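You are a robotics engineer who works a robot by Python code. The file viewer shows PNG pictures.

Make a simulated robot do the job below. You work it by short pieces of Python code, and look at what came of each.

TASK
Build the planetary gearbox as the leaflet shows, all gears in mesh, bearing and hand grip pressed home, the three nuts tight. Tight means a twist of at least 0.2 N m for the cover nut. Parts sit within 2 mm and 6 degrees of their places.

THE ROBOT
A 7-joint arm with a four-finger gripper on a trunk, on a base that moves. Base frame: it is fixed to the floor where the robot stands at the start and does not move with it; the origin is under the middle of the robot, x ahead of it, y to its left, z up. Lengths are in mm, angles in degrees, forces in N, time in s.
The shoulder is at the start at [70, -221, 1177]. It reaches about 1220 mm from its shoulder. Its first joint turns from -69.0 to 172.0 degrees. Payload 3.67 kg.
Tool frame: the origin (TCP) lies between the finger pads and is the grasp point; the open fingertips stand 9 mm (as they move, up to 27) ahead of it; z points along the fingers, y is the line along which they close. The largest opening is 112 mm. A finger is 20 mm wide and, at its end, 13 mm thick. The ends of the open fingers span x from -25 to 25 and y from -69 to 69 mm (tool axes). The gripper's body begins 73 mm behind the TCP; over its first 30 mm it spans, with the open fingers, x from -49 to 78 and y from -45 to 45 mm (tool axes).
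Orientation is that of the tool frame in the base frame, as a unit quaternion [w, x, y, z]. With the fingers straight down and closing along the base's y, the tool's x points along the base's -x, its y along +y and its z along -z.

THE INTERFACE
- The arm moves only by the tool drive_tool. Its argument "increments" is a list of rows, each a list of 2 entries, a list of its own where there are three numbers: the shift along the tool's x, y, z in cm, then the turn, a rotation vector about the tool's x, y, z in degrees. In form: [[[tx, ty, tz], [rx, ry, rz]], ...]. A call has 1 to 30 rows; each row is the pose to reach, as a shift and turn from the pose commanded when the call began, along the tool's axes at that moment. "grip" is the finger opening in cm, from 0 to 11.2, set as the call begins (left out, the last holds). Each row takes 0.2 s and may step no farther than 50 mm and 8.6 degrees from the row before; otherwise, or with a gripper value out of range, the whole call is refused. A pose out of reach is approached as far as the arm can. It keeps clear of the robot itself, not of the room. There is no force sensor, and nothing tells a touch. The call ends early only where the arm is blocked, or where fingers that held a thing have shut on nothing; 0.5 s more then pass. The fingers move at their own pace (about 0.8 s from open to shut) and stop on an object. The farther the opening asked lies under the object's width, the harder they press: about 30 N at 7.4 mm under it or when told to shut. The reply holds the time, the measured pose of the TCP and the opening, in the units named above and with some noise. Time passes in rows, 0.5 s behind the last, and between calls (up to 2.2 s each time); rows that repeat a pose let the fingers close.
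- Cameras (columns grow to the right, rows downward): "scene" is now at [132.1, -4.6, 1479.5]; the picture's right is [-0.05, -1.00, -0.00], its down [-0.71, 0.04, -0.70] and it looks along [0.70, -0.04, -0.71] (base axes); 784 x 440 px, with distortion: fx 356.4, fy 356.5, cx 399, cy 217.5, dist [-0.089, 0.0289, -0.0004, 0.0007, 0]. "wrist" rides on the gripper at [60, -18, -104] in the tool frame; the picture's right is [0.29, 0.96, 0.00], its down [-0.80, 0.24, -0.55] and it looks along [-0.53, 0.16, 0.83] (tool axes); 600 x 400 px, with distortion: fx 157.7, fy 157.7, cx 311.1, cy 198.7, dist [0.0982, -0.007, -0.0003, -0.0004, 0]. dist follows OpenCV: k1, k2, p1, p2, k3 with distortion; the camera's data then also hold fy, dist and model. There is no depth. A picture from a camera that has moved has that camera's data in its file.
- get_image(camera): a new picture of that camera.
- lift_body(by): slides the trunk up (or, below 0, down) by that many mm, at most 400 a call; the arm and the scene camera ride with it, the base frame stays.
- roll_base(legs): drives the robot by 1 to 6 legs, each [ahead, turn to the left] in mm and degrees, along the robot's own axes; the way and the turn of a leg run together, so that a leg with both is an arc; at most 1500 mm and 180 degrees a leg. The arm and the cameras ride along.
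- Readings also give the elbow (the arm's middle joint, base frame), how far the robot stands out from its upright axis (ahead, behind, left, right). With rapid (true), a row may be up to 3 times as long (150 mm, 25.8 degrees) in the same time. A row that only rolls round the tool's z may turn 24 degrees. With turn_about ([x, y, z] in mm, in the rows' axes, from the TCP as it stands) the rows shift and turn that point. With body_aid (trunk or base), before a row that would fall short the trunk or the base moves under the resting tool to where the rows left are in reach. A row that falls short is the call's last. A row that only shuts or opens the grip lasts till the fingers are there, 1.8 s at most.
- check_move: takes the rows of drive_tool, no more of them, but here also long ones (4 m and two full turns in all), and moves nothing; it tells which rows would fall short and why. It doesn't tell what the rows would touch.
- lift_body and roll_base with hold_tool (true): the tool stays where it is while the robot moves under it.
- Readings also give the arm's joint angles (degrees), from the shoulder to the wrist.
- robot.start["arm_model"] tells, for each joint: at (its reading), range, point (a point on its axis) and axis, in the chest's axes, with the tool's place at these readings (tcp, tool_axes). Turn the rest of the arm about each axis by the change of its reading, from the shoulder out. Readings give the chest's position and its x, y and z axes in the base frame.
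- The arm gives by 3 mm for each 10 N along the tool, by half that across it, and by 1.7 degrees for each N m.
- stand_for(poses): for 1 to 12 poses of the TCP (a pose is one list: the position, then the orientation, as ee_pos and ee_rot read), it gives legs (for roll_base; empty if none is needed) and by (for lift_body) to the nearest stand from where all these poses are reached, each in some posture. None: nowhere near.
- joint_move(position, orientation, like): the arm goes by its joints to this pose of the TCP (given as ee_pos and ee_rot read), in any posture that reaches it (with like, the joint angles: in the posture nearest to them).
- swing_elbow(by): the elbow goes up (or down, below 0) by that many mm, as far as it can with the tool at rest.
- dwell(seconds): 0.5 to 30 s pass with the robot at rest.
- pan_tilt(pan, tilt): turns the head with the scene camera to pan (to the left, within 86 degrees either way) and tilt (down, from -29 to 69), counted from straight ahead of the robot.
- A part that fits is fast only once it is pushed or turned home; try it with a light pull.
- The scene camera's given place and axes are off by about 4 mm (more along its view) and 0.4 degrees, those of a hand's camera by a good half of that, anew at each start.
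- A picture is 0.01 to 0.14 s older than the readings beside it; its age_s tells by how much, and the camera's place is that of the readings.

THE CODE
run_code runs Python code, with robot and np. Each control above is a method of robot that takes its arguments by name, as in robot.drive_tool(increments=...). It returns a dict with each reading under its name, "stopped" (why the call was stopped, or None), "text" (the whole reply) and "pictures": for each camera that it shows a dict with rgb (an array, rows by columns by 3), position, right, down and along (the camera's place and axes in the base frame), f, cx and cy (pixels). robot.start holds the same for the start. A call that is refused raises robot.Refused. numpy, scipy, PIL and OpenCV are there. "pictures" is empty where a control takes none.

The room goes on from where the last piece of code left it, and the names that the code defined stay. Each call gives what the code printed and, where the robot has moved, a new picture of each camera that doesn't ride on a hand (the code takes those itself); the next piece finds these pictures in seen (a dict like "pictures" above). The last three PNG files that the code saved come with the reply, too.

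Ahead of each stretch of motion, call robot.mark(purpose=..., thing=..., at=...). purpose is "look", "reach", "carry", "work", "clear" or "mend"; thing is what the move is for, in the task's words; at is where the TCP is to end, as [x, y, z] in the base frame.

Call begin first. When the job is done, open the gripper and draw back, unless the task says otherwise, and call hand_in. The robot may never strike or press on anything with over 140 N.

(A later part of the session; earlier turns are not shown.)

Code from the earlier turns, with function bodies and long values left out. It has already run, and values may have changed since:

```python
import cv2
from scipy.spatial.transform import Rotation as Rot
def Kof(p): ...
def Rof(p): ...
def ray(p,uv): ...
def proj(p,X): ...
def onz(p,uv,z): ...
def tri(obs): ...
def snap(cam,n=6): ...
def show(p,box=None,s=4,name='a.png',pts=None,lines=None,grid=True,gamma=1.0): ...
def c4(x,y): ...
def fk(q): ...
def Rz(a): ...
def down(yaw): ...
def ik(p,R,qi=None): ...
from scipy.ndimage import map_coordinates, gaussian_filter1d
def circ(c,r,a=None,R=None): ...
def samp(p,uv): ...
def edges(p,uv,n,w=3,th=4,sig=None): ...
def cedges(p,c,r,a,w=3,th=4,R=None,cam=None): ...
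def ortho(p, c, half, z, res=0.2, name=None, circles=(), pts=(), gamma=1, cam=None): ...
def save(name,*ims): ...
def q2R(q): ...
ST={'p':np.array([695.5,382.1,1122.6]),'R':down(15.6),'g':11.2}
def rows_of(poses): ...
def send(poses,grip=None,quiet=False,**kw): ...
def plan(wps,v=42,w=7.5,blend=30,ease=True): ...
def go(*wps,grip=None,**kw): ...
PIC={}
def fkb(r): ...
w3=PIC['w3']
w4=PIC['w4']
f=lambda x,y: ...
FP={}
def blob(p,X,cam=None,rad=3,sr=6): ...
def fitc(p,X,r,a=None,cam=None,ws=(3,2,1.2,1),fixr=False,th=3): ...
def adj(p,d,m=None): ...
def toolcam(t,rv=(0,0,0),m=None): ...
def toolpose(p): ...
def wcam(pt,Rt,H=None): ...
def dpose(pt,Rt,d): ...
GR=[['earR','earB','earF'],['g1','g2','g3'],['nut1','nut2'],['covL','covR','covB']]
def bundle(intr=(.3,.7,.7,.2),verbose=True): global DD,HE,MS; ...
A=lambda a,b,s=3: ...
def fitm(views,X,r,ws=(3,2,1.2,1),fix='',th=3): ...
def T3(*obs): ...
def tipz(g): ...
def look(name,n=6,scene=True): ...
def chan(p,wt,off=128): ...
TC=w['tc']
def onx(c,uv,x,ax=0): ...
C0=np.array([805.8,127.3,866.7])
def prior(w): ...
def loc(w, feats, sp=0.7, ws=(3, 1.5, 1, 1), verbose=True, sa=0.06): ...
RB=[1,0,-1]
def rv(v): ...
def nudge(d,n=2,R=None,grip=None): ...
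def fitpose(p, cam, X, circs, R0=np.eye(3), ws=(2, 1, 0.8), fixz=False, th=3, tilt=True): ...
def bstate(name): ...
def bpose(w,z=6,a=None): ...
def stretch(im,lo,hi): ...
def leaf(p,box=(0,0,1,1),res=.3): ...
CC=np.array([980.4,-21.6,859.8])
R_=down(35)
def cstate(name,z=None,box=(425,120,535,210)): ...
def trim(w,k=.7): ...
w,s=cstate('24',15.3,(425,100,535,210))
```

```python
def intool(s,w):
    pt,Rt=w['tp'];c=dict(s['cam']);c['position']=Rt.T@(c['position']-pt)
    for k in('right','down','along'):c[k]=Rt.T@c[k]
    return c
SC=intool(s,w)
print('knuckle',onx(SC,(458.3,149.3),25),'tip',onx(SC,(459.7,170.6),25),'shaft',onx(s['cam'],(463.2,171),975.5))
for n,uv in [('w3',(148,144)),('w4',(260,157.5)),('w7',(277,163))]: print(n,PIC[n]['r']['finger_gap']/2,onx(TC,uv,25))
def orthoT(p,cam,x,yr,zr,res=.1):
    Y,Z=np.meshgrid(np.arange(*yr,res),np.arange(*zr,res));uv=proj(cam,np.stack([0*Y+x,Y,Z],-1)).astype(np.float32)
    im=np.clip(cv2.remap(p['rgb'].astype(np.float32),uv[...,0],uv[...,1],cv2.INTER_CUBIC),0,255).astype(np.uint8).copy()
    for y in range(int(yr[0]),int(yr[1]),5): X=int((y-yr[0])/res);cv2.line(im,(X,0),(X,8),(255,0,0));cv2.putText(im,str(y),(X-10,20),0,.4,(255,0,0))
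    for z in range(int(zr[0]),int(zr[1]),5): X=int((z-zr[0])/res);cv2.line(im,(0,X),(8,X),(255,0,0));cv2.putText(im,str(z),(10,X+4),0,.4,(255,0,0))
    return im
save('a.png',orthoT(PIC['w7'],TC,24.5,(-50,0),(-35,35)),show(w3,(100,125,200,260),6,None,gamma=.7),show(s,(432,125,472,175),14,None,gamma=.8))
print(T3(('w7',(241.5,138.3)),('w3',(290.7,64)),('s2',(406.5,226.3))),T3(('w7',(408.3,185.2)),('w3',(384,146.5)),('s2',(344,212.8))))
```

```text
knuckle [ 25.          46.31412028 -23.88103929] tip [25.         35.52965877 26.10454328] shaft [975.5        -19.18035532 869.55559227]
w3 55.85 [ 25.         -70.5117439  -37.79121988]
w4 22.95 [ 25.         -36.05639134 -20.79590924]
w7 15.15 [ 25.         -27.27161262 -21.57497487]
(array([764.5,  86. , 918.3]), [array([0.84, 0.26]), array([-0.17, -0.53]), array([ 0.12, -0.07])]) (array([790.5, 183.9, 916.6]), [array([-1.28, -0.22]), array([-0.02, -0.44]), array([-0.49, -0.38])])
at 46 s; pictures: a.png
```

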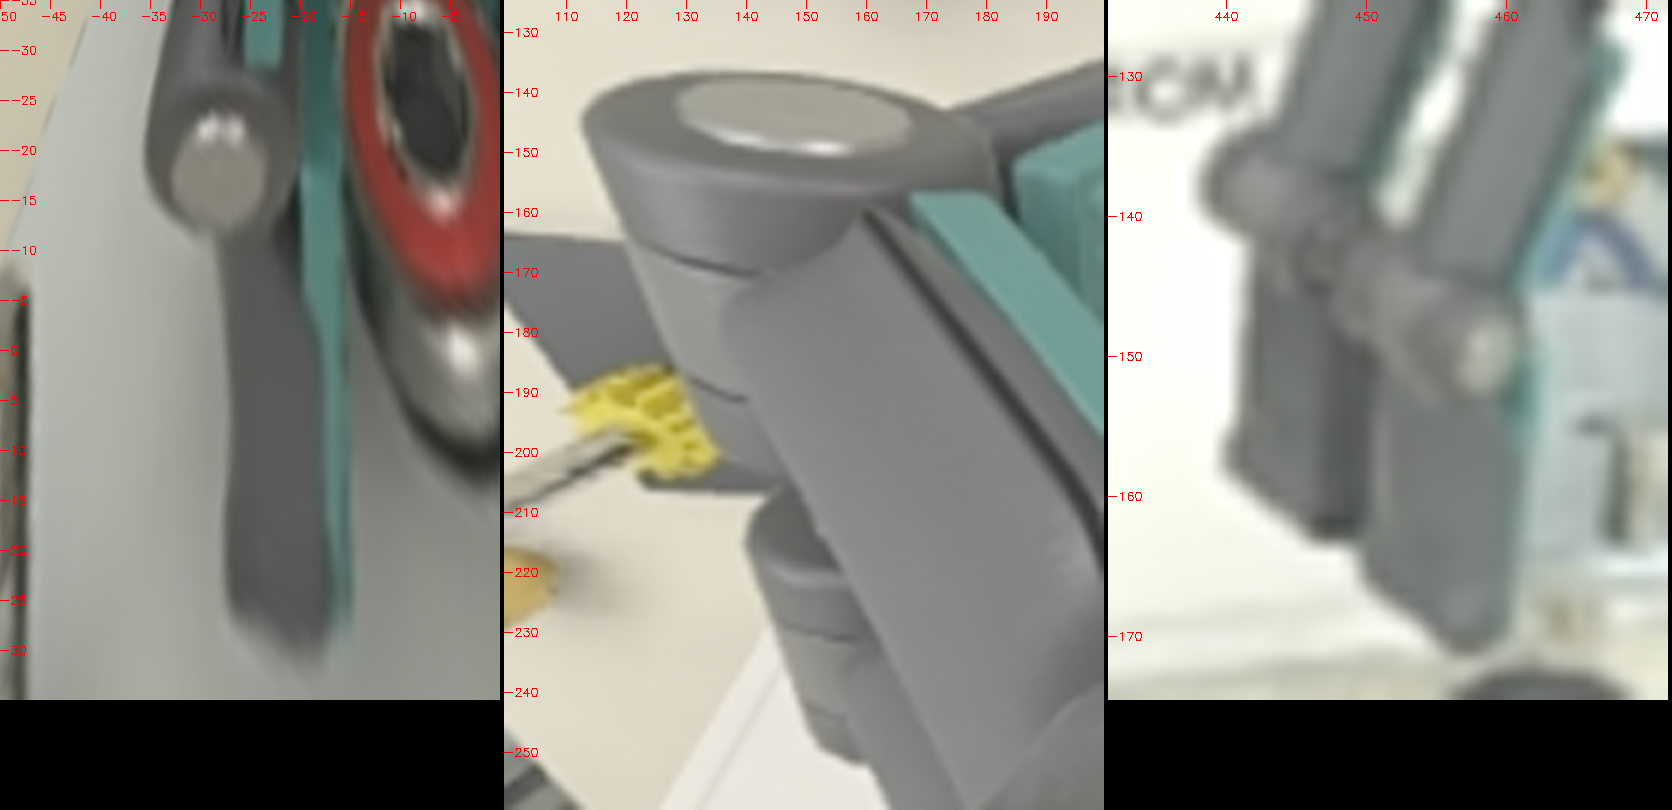

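```python
Q=np.array([onx(TC,uv,-1.7,2) for uv in [(275.7,183.8),(318.6,212.0),(338.5,173.7)]]);print(Q.mean(0));d=Q-Q.mean(0);print(np.hypot(d[:,0],d[:,1]),np.degrees(np.arctan2(d[:,1],d[:,0])))
for X in ([764.5,86],[790.5,183.9]): d_=X-C0[:2];print(np.hypot(*d_),np.degrees(np.arctan2(d_[1],d_[0])))
dw=d@down(16).T;print(np.degrees(np.arctan2(dw[:,1],dw[:,0]))%120)
R_=down(15)
go(([978,-19,975],down(33)),([806,127.7,975],R_),([806,127.7,940],R_),blend=25,v=38)
send([([806,127.7,z],R_) for z in (933,929,927)])
w,s=look('25');pt,Rt=loc(w,DISC(w,A(100,310)));print(pt-ST['p'])
print(fitc(w,[0,0,15.3],3.3,cam=TC,ws=(2,1.5,1)))
save('a.png',show(w,(220,60,400,240),5,None,lines=[proj(w['cam'],circ(C0,69.1))]),show(s,(330,160,440,285),8,None))
```

```text
[ 2.40922763 -2.16959105 -1.7       ]
[25.55546451 20.47963356 23.19596589] [-93.29082447 146.00649201  37.32079489]
58.40702012600879 -134.99999999999997
58.63147618813635 105.12655696029856
[49.29082447 49.99350799 38.67920511]
t 48.2 cmd [806.  127.7 940. ] err [-1.5  1.  -0.3] [ 0.03 -0.23  0.17] gap 66.7 q [136  38  62 125 -59 -74  74] chest z 976.7
t 49.1 cmd [806.  127.7 927. ] err [ 0.1  1.5 -1.1] [ 0.03 -0.23  0.17] gap 66.7 q [135  38  61 126 -60 -73  74] chest z 976.7
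ee [806.1 129.2 925.9] fk [805.5 127.8 925.9] fromcam [805.9 126.7 926.4] roterr [ 0.15 -0.2   0.06]
Traceback (most recent call last):
  File "code45", line 8, in <module>
    w,s=look('25');pt,Rt=loc(w,DISC(w,A(100,310)));print(pt-ST['p'])
                               ^^^^
NameError: name 'DISC' is not defined
at 49 s; pictures: scene
```

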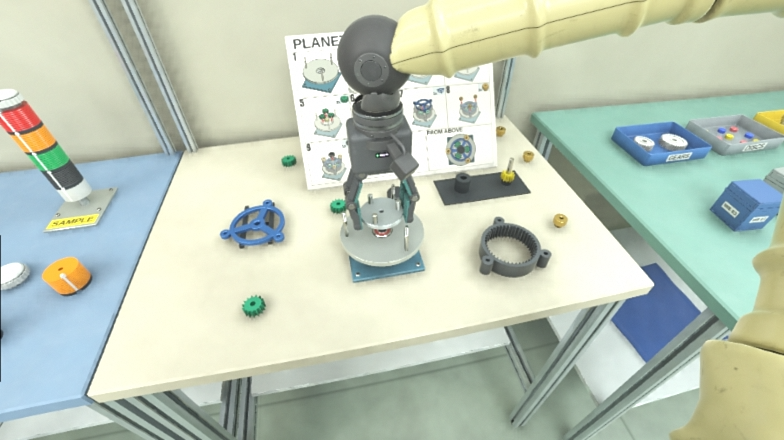

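```python
def yawof(R): return np.degrees(np.arctan2(-R[1,0],-R[0,0]))
def DISC(w,a=None):
    a=np.r_[A(95,250),A(-8,22)] if a is None else a
    return [(chan(w,RB),C0,69.1,a+yawof(w['cmd'][1]))]
pt,Rt=loc(w,DISC(w));print(pt-ST['p'])
print(fitc(w,[0,0,15.3],3.3,cam=TC,ws=(2,1.5,1)))
save('a.png',show(w,(220,60,400,240),5,None,lines=[proj(w['cam'],circ(C0,69.1))]),show(s,(330,160,440,285),8,None))
save('b.png',ortho(w,[0,0],40,15.3,.1,cam=TC,circles=[([0,0],33.7),([0,0],26.25)]),ortho(w,[0,0],40,-1.7,.1,cam=TC,circles=[([0,0],26.25)]))
```

```text
loc [805.95 127.13 925.63] d [-0.05 -0.83 -0.5  -0.01  0.    0.  ] res 0.11 61
[-0.05062942 -0.56609252 -1.36946582]
(array([ 0.10672408, -0.17788446, 15.3       ]), np.float64(3.3953075934480297), np.float64(0.0979216736703439), 90)
at 49 s; pictures: a.png, b.png
```

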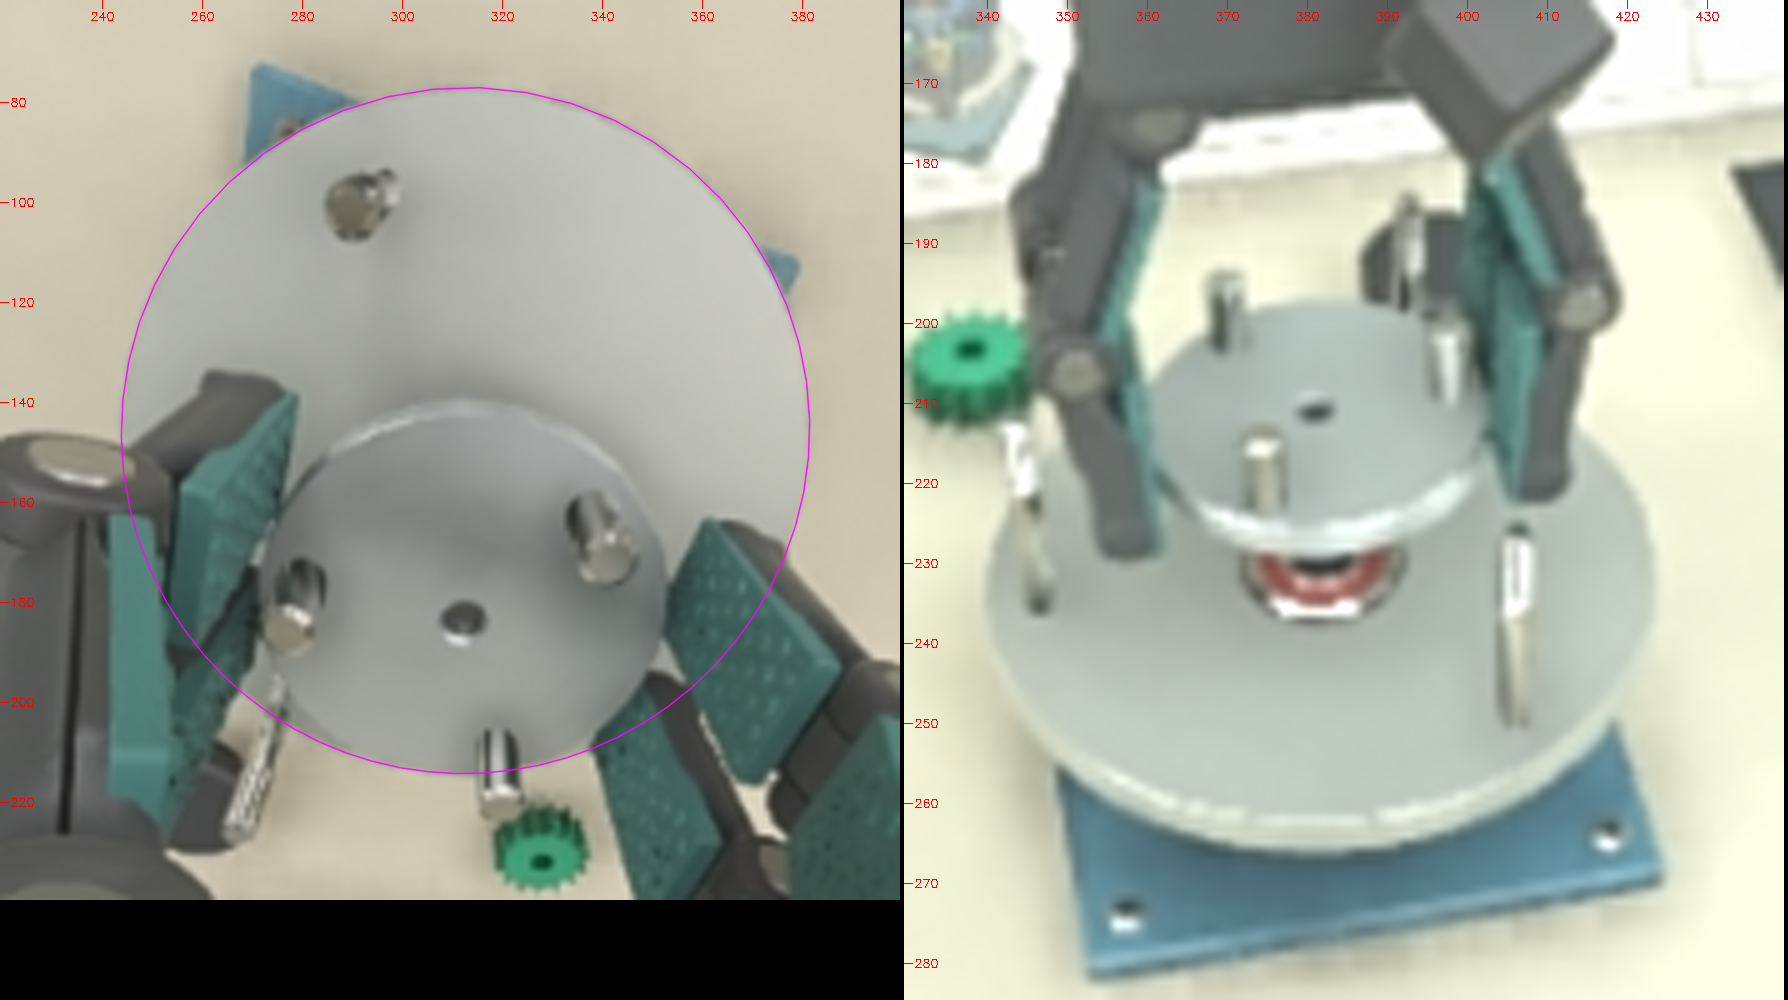

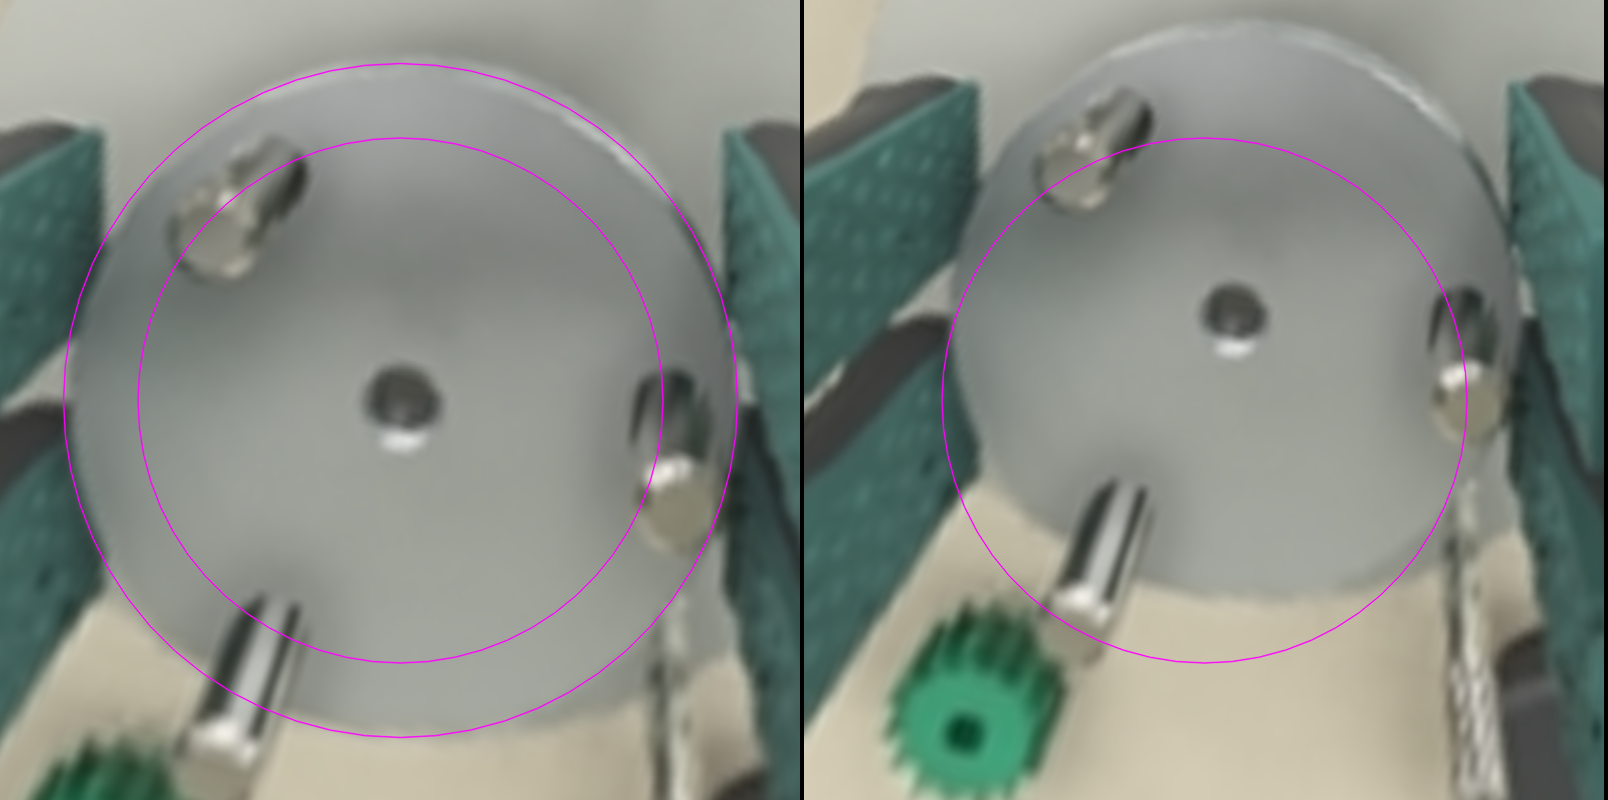

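```python
send([([805.7,127.7,z],R_) for z in (925,923,921,919,917,915)])
w,s=look('26');pt,Rt=loc(w,DISC(w));print(pt-ST['p'])
print(fitc(w,[0,0,15.3],3.3,cam=TC,ws=(2,1.5,1)))
save('a.png',ortho(w,[0,0],40,15.3,.1,cam=TC,circles=[([0,0],33.7),([0,0],26.25)]),show(s,(330,160,440,285),7,None))
```

```text
t 50.8 cmd [805.7 127.7 915. ] err [-1.3 -0.4  2.7] [-0.08 -0.24 -0.07] gap 66.7 q [134  38  61 126 -61 -73  75] chest z 976.7
ee [804.4 127.3 917.7] fk [804.5 128.4 917.4] fromcam [805.3 127.5 917.1] roterr [-0.02 -0.13 -0.02]
loc [805.16 127.54 917.41] d [0.29 0.12 0.   0.   0.   0.  ] res 0.11 60
[-0.54072249 -0.16005775  2.40646156]
(array([ 0.09614158, -0.25069425, 15.3       ]), np.float64(3.367480326829574), np.float64(0.1065014122576767), 90)
at 51 s; pictures: scene, a.png
```

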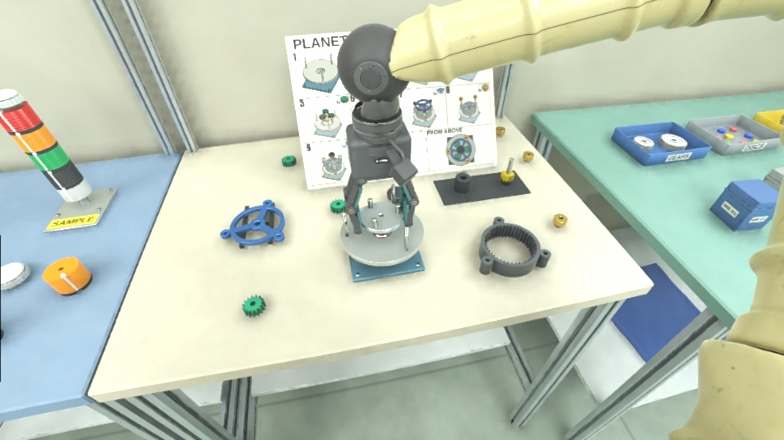

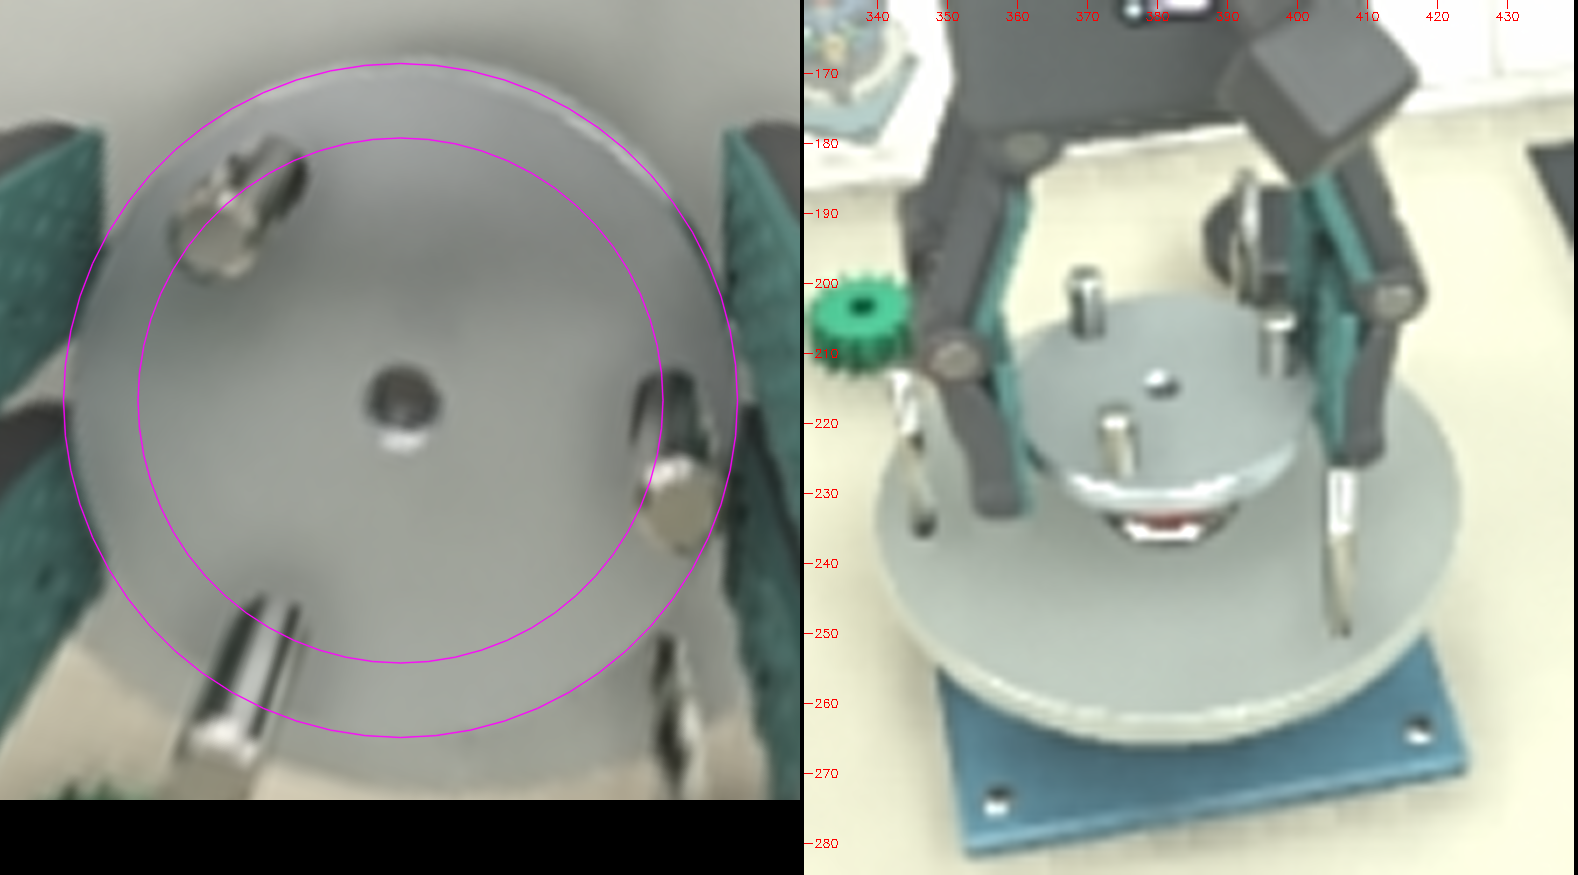

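```python
send([([806.3,127.6,z],R_) for z in (914.5,913,911.5,910)])
w=look('27',scene=False);pt,Rt=loc(w,DISC(w));print(pt-ST['p'])
print(fitc(w,[0,0,15.3],3.3,cam=TC,ws=(2,1.5,1)))
if pt[2]<913.3:
    send([([806.1,127.6,z],R_) for z in (906,902,898,895,892.5,890.5)])
    w,s=look('28');pt,Rt=loc(w,DISC(w));print(pt-ST['p'])
    print(fitc(w,[0,0,15.3],3.3,cam=TC,ws=(2,1.5,1)))
save('a.png',ortho(w,[0,0],40,15.3,.1,cam=TC,circles=[([0,0],33.7),([0,0],26.25)]),show(s,(330,160,440,285),7,None))
```

```text
t 51.8 cmd [806.3 127.6 910. ] err [-1.3 -0.1  0.3] [0.1  0.13 0.06] gap 66.7 q [134  38  61 126 -62 -72  75] chest z 976.4
ee [805.  127.5 910.3] fk [805.6 127.9 910.4] fromcam [805.2 128.  911. ] roterr [0.16 0.1  0.04]
loc [805.37 127.25 910.26] d [ 0.27 -0.51 -0.39 -0.    0.   -0.  ] res 0.14 60
[-0.93450115 -0.35444207  0.26303175]
(array([-0.01181074, -0.09459623, 15.3       ]), np.float64(3.221077162210341), np.float64(0.10511153135474953), 90)
t 53.1 cmd [806.1 127.6 890.5] err [-1.6  0.4  2.6] [0.   0.   0.06] gap 66.7 q [133  38  59 127 -63 -71  76] chest z 976.8
ee [804.5 128.  893.1] fk [804.6 128.4 894.1] fromcam [805.4 128.6 893.7] roterr [ 0.11  0.   -0.11]
loc [805.03 127.1  893.34] d [ 0.06 -1.2  -0.04 -0.01 -0.   -0.  ] res 0.1 61
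[-1.07043888 -0.50416443  2.83557385]
(array([-0.02086624, -0.06609575, 15.3       ]), np.float64(3.236653027758424), np.float64(0.10471670006568032), 90)
at 53 s; pictures: scene, a.png
```

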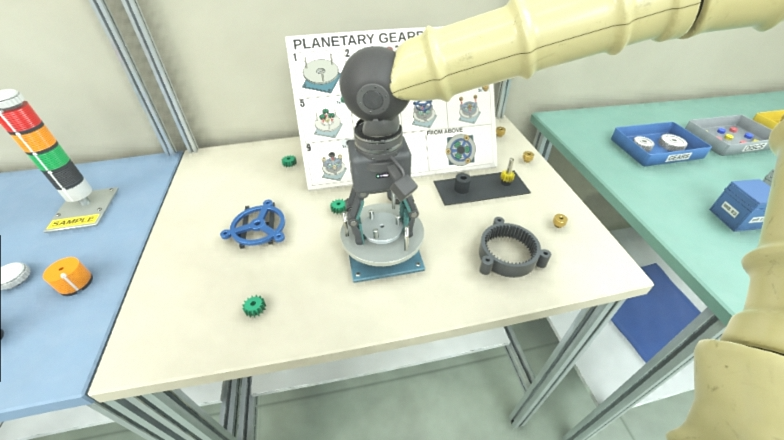

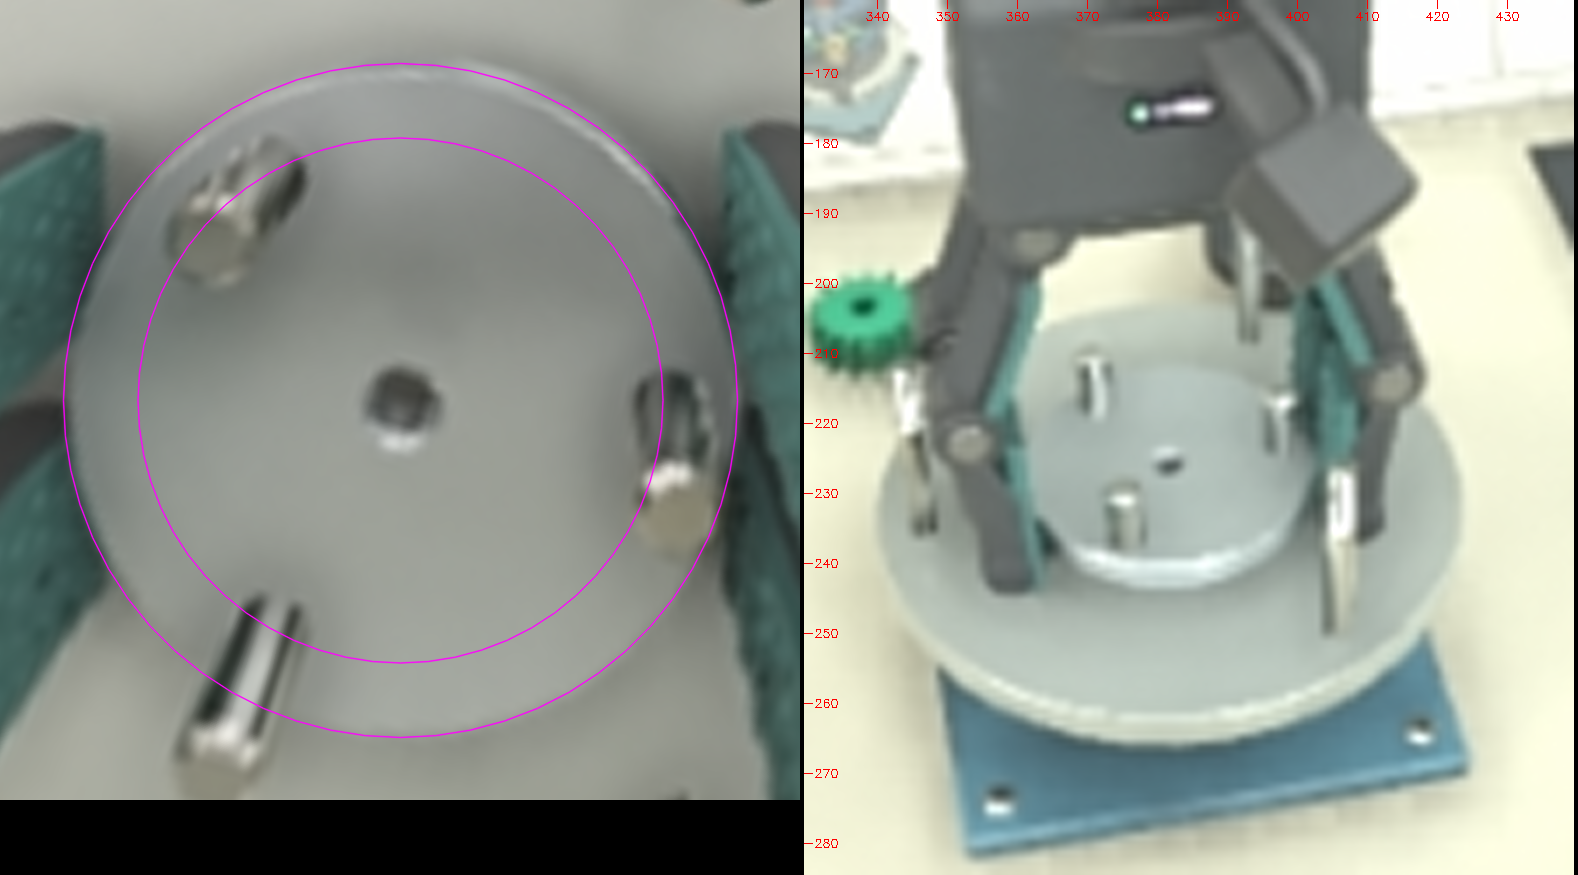

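```python
send([([805.7,127.5,z],R_) for z in (889.5,888.5)])
w=look('29',scene=False);pt,Rt=loc(w,DISC(w))
robot.mark(purpose='clear',thing='planet carrier',at=[805.8,127.3,925])
send([([805.7,127.5,z],R_) for z in (891,896,908,920,925)],grip=71)
w,s=look('30');pt,Rt=loc(w,DISC(w));print(pt-ST['p'])
yw=15
print(fitm([(w,A(-35,40)+yw),(s,A(-60,60))],C0+[0,0,10],33.5),fitm([(w,A(-35,40)+yw)],C0+[0,0,10],33.5,fix='xyr'))
print(fitc(PIC['w28'],[0,0,15.3],33.5,A(140,215),cam=TC),fitc(PIC['w25'],[0,0,15.3],33.5,A(140,215),cam=TC,fixr=True))
save('a.png',ortho(w,C0,45,C0[2]+10,.1,cam=w['cam'],circles=[(C0,33.7),(C0,26.25),(C0,3.5)]),show(s,(330,160,440,285),7,None))
```

```text
t 53.6 cmd [805.7 127.5 888.5] err [-1.2  0.5  4.6] [0.   0.   0.06] gap 66.7 q [133  38  59 127 -63 -71  76] chest z 976.6
ee [804.5 128.  893.1] fk [804.4 128.3 894. ] fromcam [805.4 128.6 893.6] roterr [ 0.1   0.02 -0.11]
loc [805.04 127.1  893.4 ] d [ 0.09 -1.19  0.04 -0.01 -0.   -0.  ] res 0.1 61
t 55.1 cmd [805.7 127.5 925. ] err [0.3 0.  0.2] [0.   0.   0.06] gap 71.3 q [135  38  61 126 -60 -73  74] chest z 976.8
ee [806.  127.5 925.2] fk [807.2 129.8 926.4] fromcam [806.9 127.6 925.3] roterr [ 0.05  0.03 -0.05]
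loc [806.54 127.79 925.05] d [ 0.11  0.22 -0.2   0.   -0.   -0.  ] res 0.1 60
[0.83740188 0.29062432 0.04826719]
(array([807.66, 127.78, 877.14,  31.65]), 0.12) (array([805.8 , 127.3 , 877.04,  33.5 ]), 0.1)
(array([ 2.00391001, -0.41530183, 15.3       ]), np.float64(35.37644025819559), np.float64(0.08664819751734561), 22) (array([-0.86421902, -4.29552834, 15.3       ]), 33.5, np.float64(0.4206601996807998), 25)
at 55 s; pictures: scene, a.png
```

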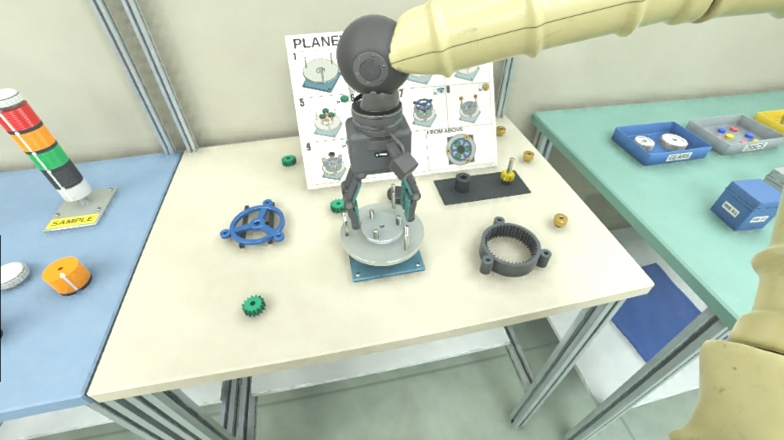

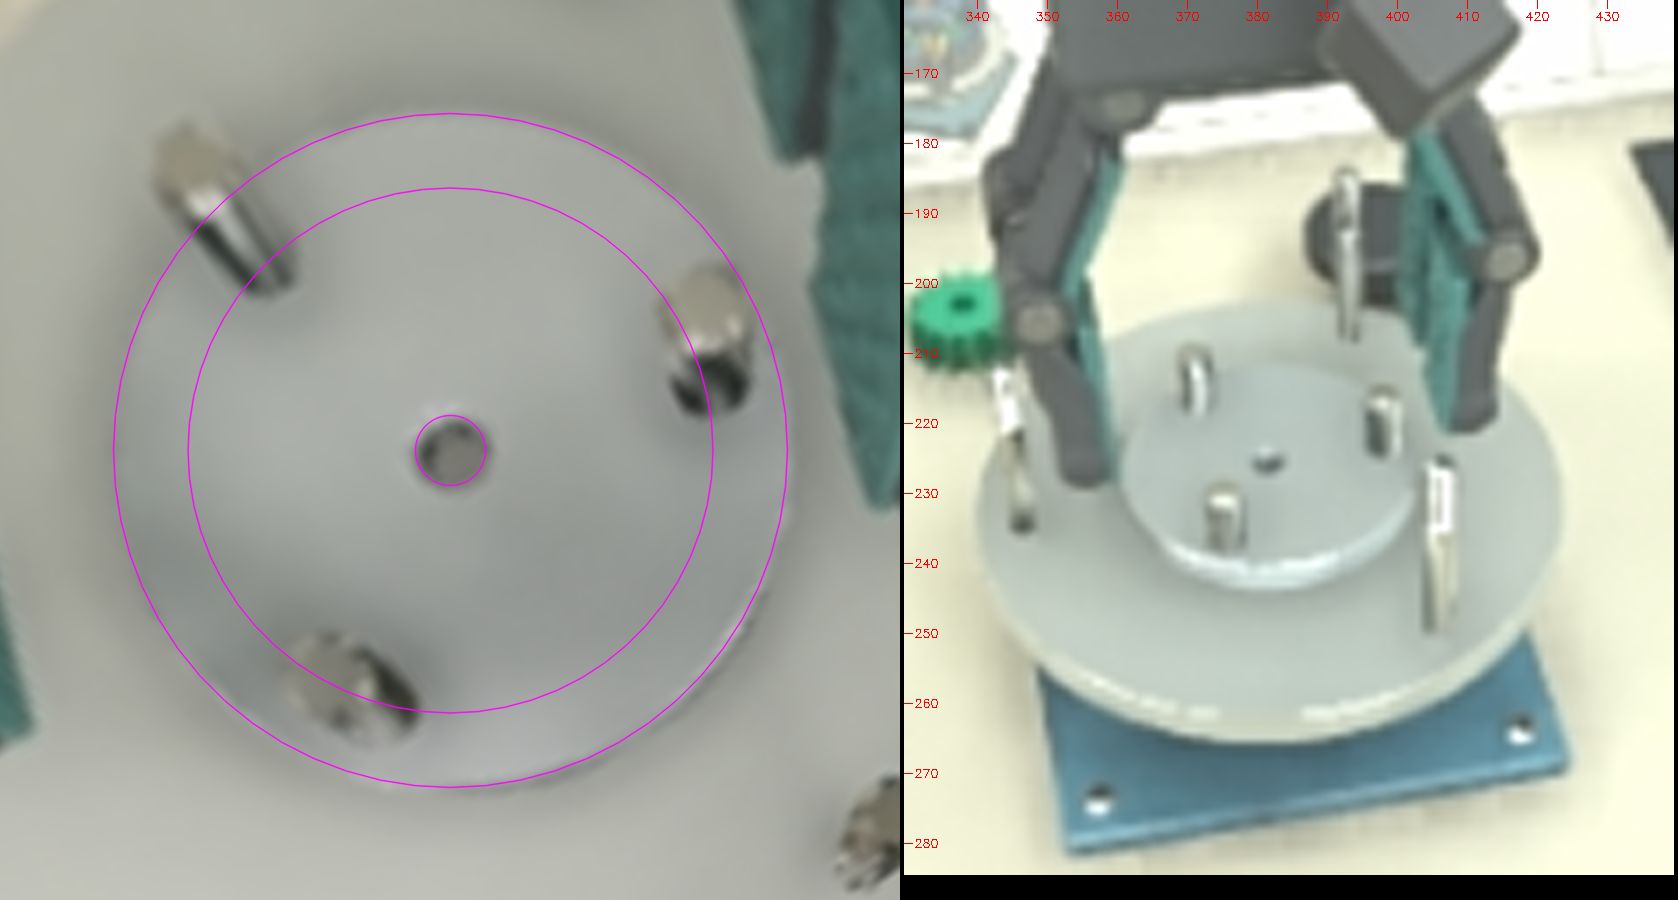

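```python
print('holder top',onx(PIC['s24']['cam'],(462,176.7),980.4))
for n in('w18','w19','w21','w22','w24'): PIC[n]['tp']=prior(PIC[n]);PIC[n]['cam']=wcam(*PIC[n]['tp'])
X,e=T3(('w18',(198.7,160.5)),('s2',(511.6,158.3)),('w3',(91,210.5)));print(X,e)
SUN=X.copy()
ims=[]
for n in('w18','w19','w21','w24'):
    c=proj(PIC[n]['cam'],SUN-[0,0,25]);ims.append(show(PIC[n],(c[0]-35,c[1]-30,c[0]+30,c[1]+30),7,None))
save('a.png',*ims)
save('b.png',*[ortho(PIC[n],SUN,18,845,.08,cam=PIC[n]['cam'],circles=[(SUN,12.25)]) for n in('w18','w19','w21','s2')])
save('c.png',*[ortho(PIC[n],FP[k],20,831.3,.08,cam=PIC[n]['cam'],circles=[(FP[k],17)]) for n,k in(('w3','g1'),('w2','g1'),('w18','g2'))])
```

```text
holder top [980.4        -19.31943607 851.87142673]
[1005.  -117.3  885.3] [array([-0.59, -1.23]), array([ 0.12, -0.04]), array([0.93, 0.66])]
at 55 s; pictures: a.png, b.png, c.png
```

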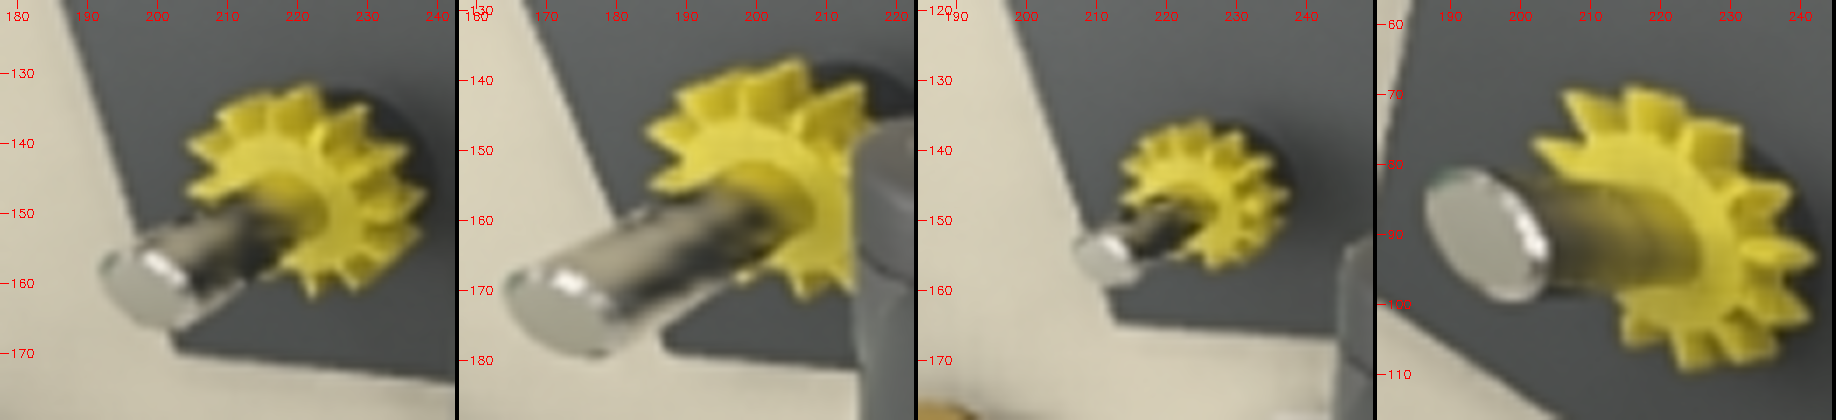

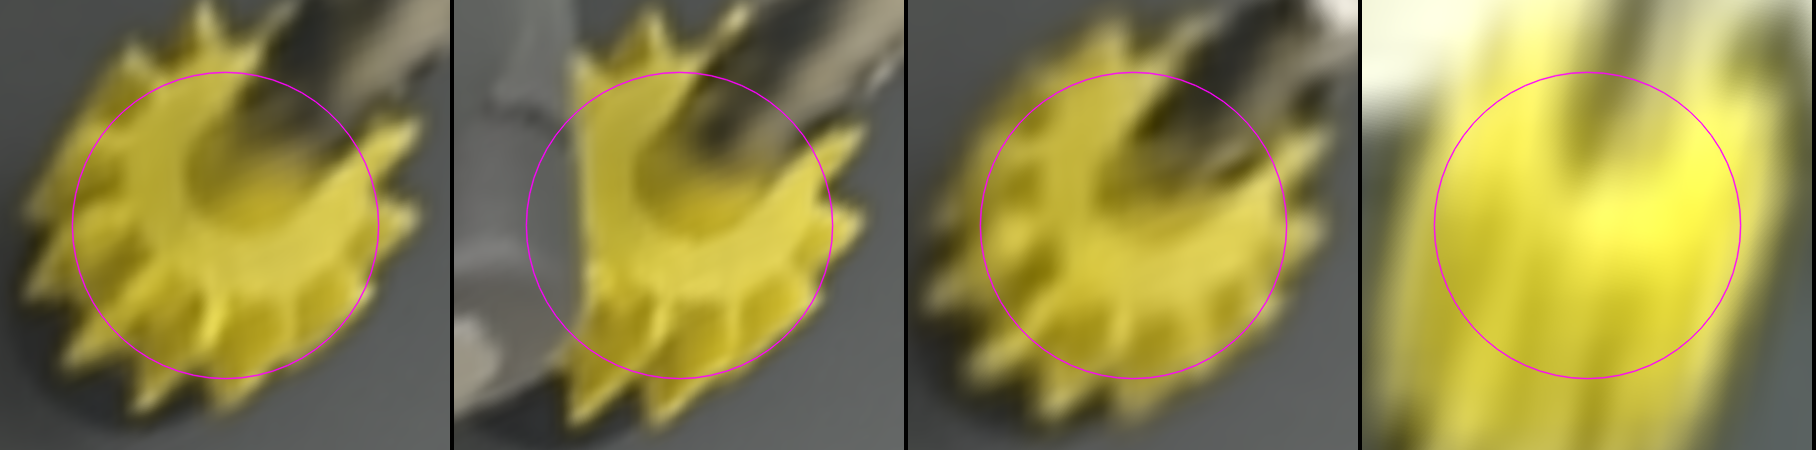

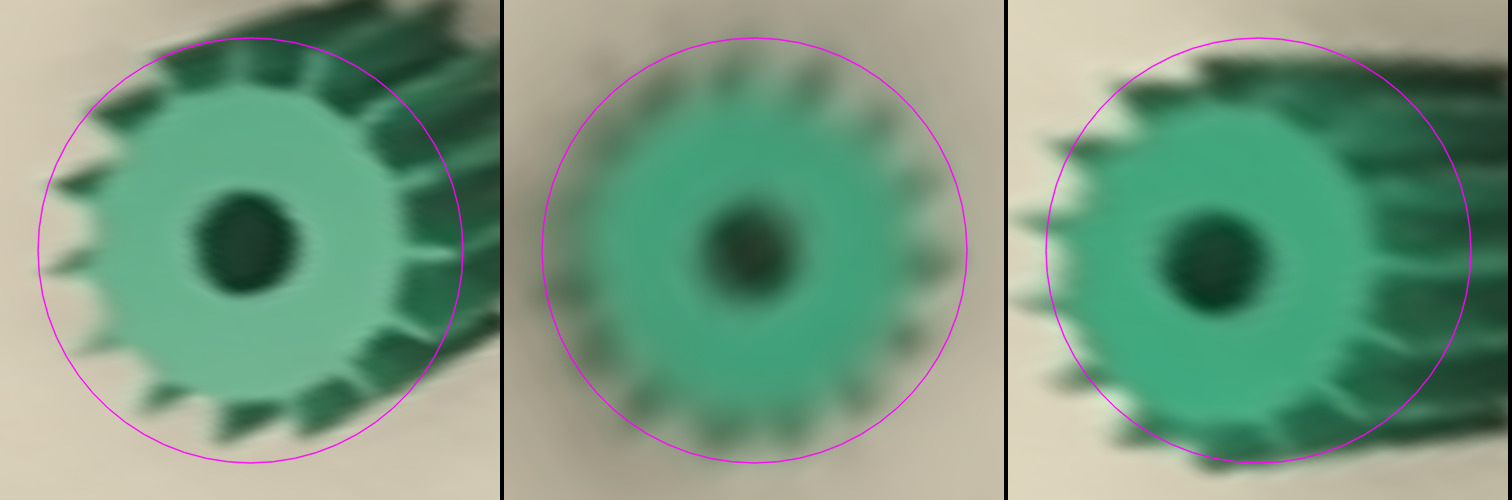

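```python
RC=np.array([808.1,-89.5,846.0])
save('a.png',*[ortho(PIC[n],RC,72,846,.16,cam=PIC[n]['cam'],circles=[(RC,44.5)],pts=[FP[k] for k in GR[0]]) for n in('w4','w13')])
def polar(p,c,z,r0,r1,cam=None,R=None,na=720,nr=40):
    a=np.arange(na)*360/na
    return a,np.array([samp(p,proj(cam or p['cam'],circ([c[0],c[1],z],r,a,R))) for r in np.linspace(r0,r1,nr)])
def phase(p,c,z,r0,r1,N,wt=(1/3,1/3,1/3),rng=None,cam=None,R=None):
    a,im=polar(p,c,z,r0,r1,cam,R,nr=8);v=im.mean(0)@np.array(wt);v=v-gaussian_filter1d(v,720/N*.6,mode='wrap')
    m=np.ones(720) if rng is None else np.sum([((a-lo)%360<hi-lo)*np.sin(np.pi*np.clip(((a-lo)%360)/(hi-lo),0,1))**.5 for lo,hi in rng],0)
    F=(v*m*np.exp(1j*N*np.radians(a))).sum()/m.sum()
    return round(np.degrees(np.angle(F))/N%(360/N),2),round(abs(F),1)
for k in GR[0]: d=FP[k]-RC;a_=np.degrees(np.arctan2(d[1],d[0]));print(k,a_,a_%(360/42))
for N in (41,42,43): print(N,phase(w4,RC,846,42.5,44,N))
for lo in range(0,360,45): print(lo,phase(w4,RC,846,42.5,44,42,rng=[(lo,lo+60)]))
w18=PIC['w18'];w19=PIC['w19'];w24=PIC['w24']
print(fitm([(w18,A(-140,40)),(w19,A(-140,40)),(w24,A(-140,40)),(PIC['w21'],A(-140,40)),(w3,A(-120,30))],SUN,5.5,ws=(2,1.5,1)))
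save('b.png',*[ortho(PIC[n],SUN,18,850,.08,cam=PIC[n]['cam'],circles=[(SUN,14),(SUN,5.5)]) for n in('w18','w19','w21','w24')])
```

```text
earR -109.04105064321746 2.3875207853539653
earB 11.02700467646939 2.4555761050408194
earF 131.3423137364701 2.7708851650415216
41 (np.float64(0.01), np.float64(3.2))
42 (np.float64(2.35), np.float64(5.6))
43 (np.float64(4.42), np.float64(5.9))
0 (np.float64(2.47), np.float64(9.4))
45 (np.float64(2.45), np.float64(11.6))
90 (np.float64(2.18), np.float64(13.3))
135 (np.float64(2.15), np.float64(9.4))
180 (np.float64(1.86), np.float64(6.2))
225 (np.float64(7.33), np.float64(9.6))
270 (np.float64(4.99), np.float64(7.4))
315 (np.float64(2.59), np.float64(6.4))
(array([1006.83, -117.42,  885.2 ,    4.18]), 0.28)
at 55 s; pictures: a.png, b.png
```

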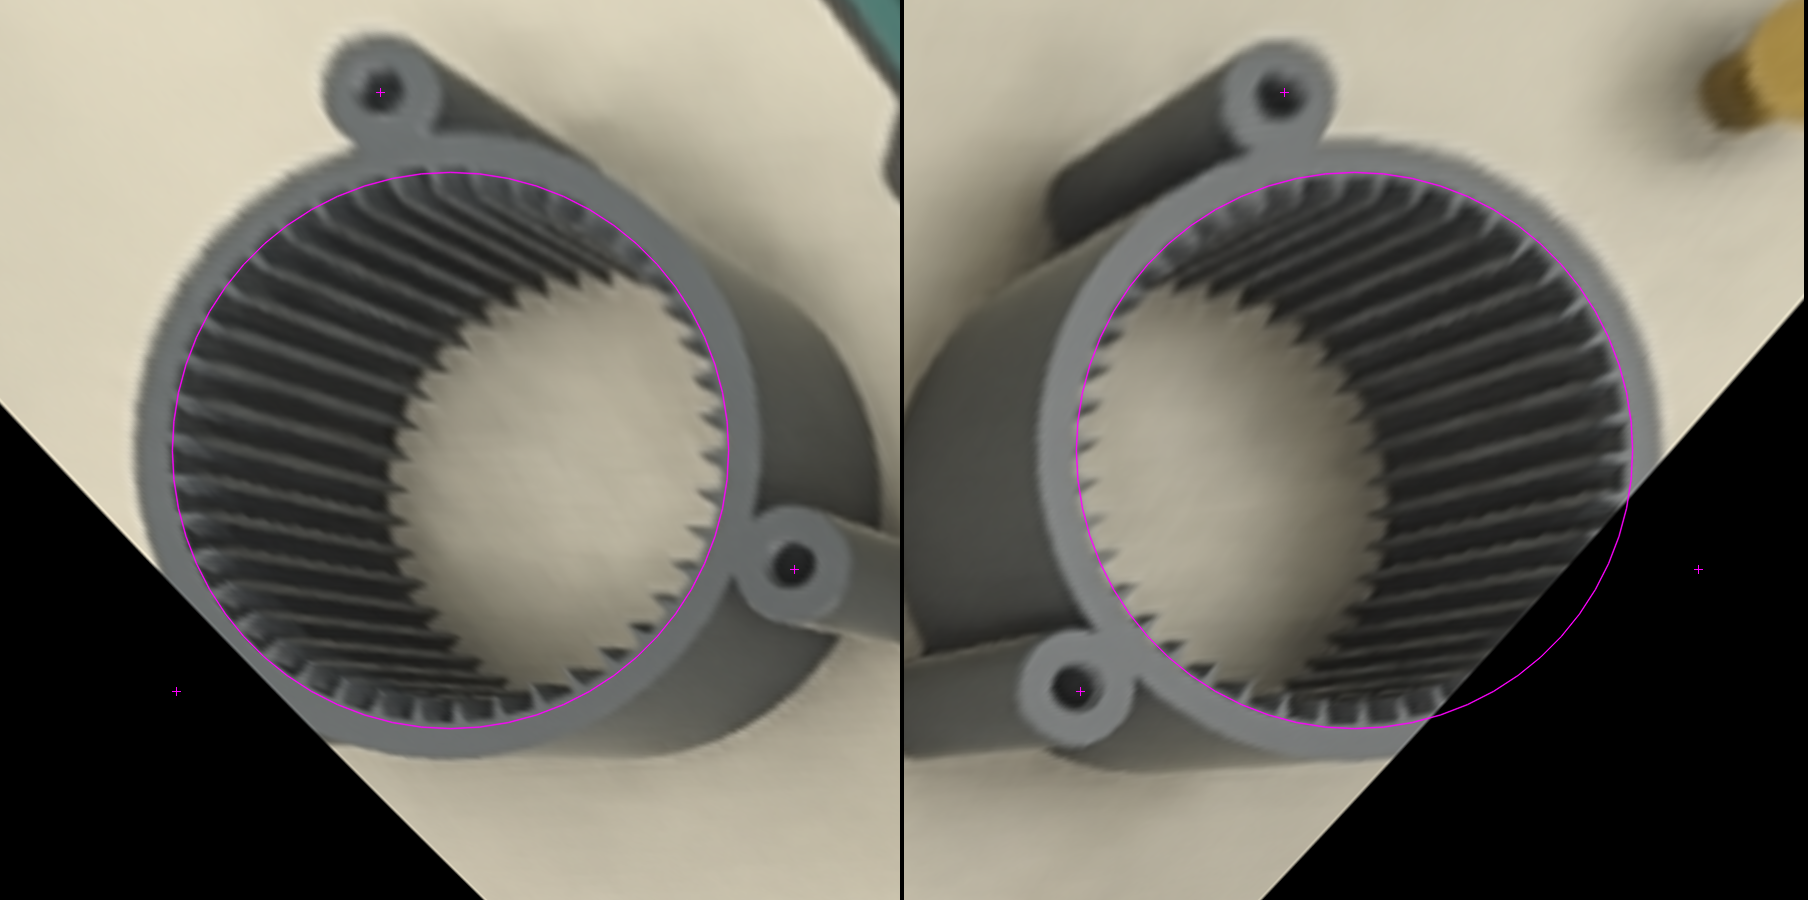

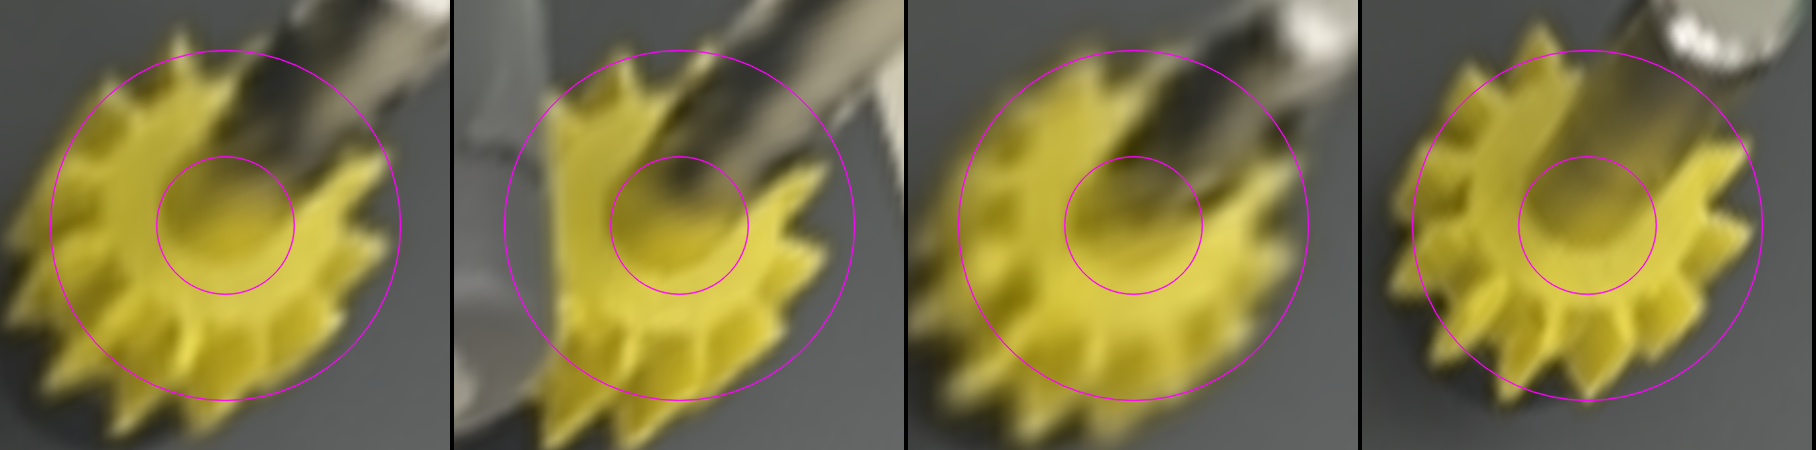

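```python
SUN=np.array([1006.9,-117.3,849.5]);R_=down(20);tg=SUN-R_@[14,0,37.5];print(tg)
robot.mark(purpose='reach',thing='sun gear',at=list(tg))
go((ST['p']+[0,0,40],None),([tg[0],tg[1],960],R_),(tg+[0,0,25],R_),grip=28,blend=20)
send([(tg+[0,0,z],R_) for z in (16,8,3,0)])
w,s=look('31');w['tp']=prior(w);w['cam']=wcam(*w['tp']);print(w['tp'][1].T@(SUN-w['tp'][0]))
save('a.png',show(w,(270,115,370,215),9,None,lines=[proj(w['cam'],circ(SUN,9.5)),proj(w['cam'],circ(SUN+[0,0,35.7],5))]),show(s,(465,110,575,210),8,None))
```

```text
[1020.05569669 -112.51171799  887.        ]
t 58.0 cmd [1020.1 -112.5  912. ] err [-3.9  2.9  1.4] [-0.07 -0.25 -0.19] gap 27.7 q [133  59  53 108 -70 -86  36] chest z 978.0
t 59.1 cmd [1020.1 -112.5  887. ] err [ 0.1 -0.3  0.2] [-0.07 -0.25 -0.19] gap 27.7 q [131  60  53 108 -72 -84  37] chest z 976.6
ee [1020.2 -112.8  887.2] fk [1019.9 -111.7  888.4] fromcam [1019.  -112.   886.8] roterr [-0.07 -0.25 -0.19]
[13.7402969  -0.23322249 37.43740256]
at 59 s; pictures: scene, a.png
```

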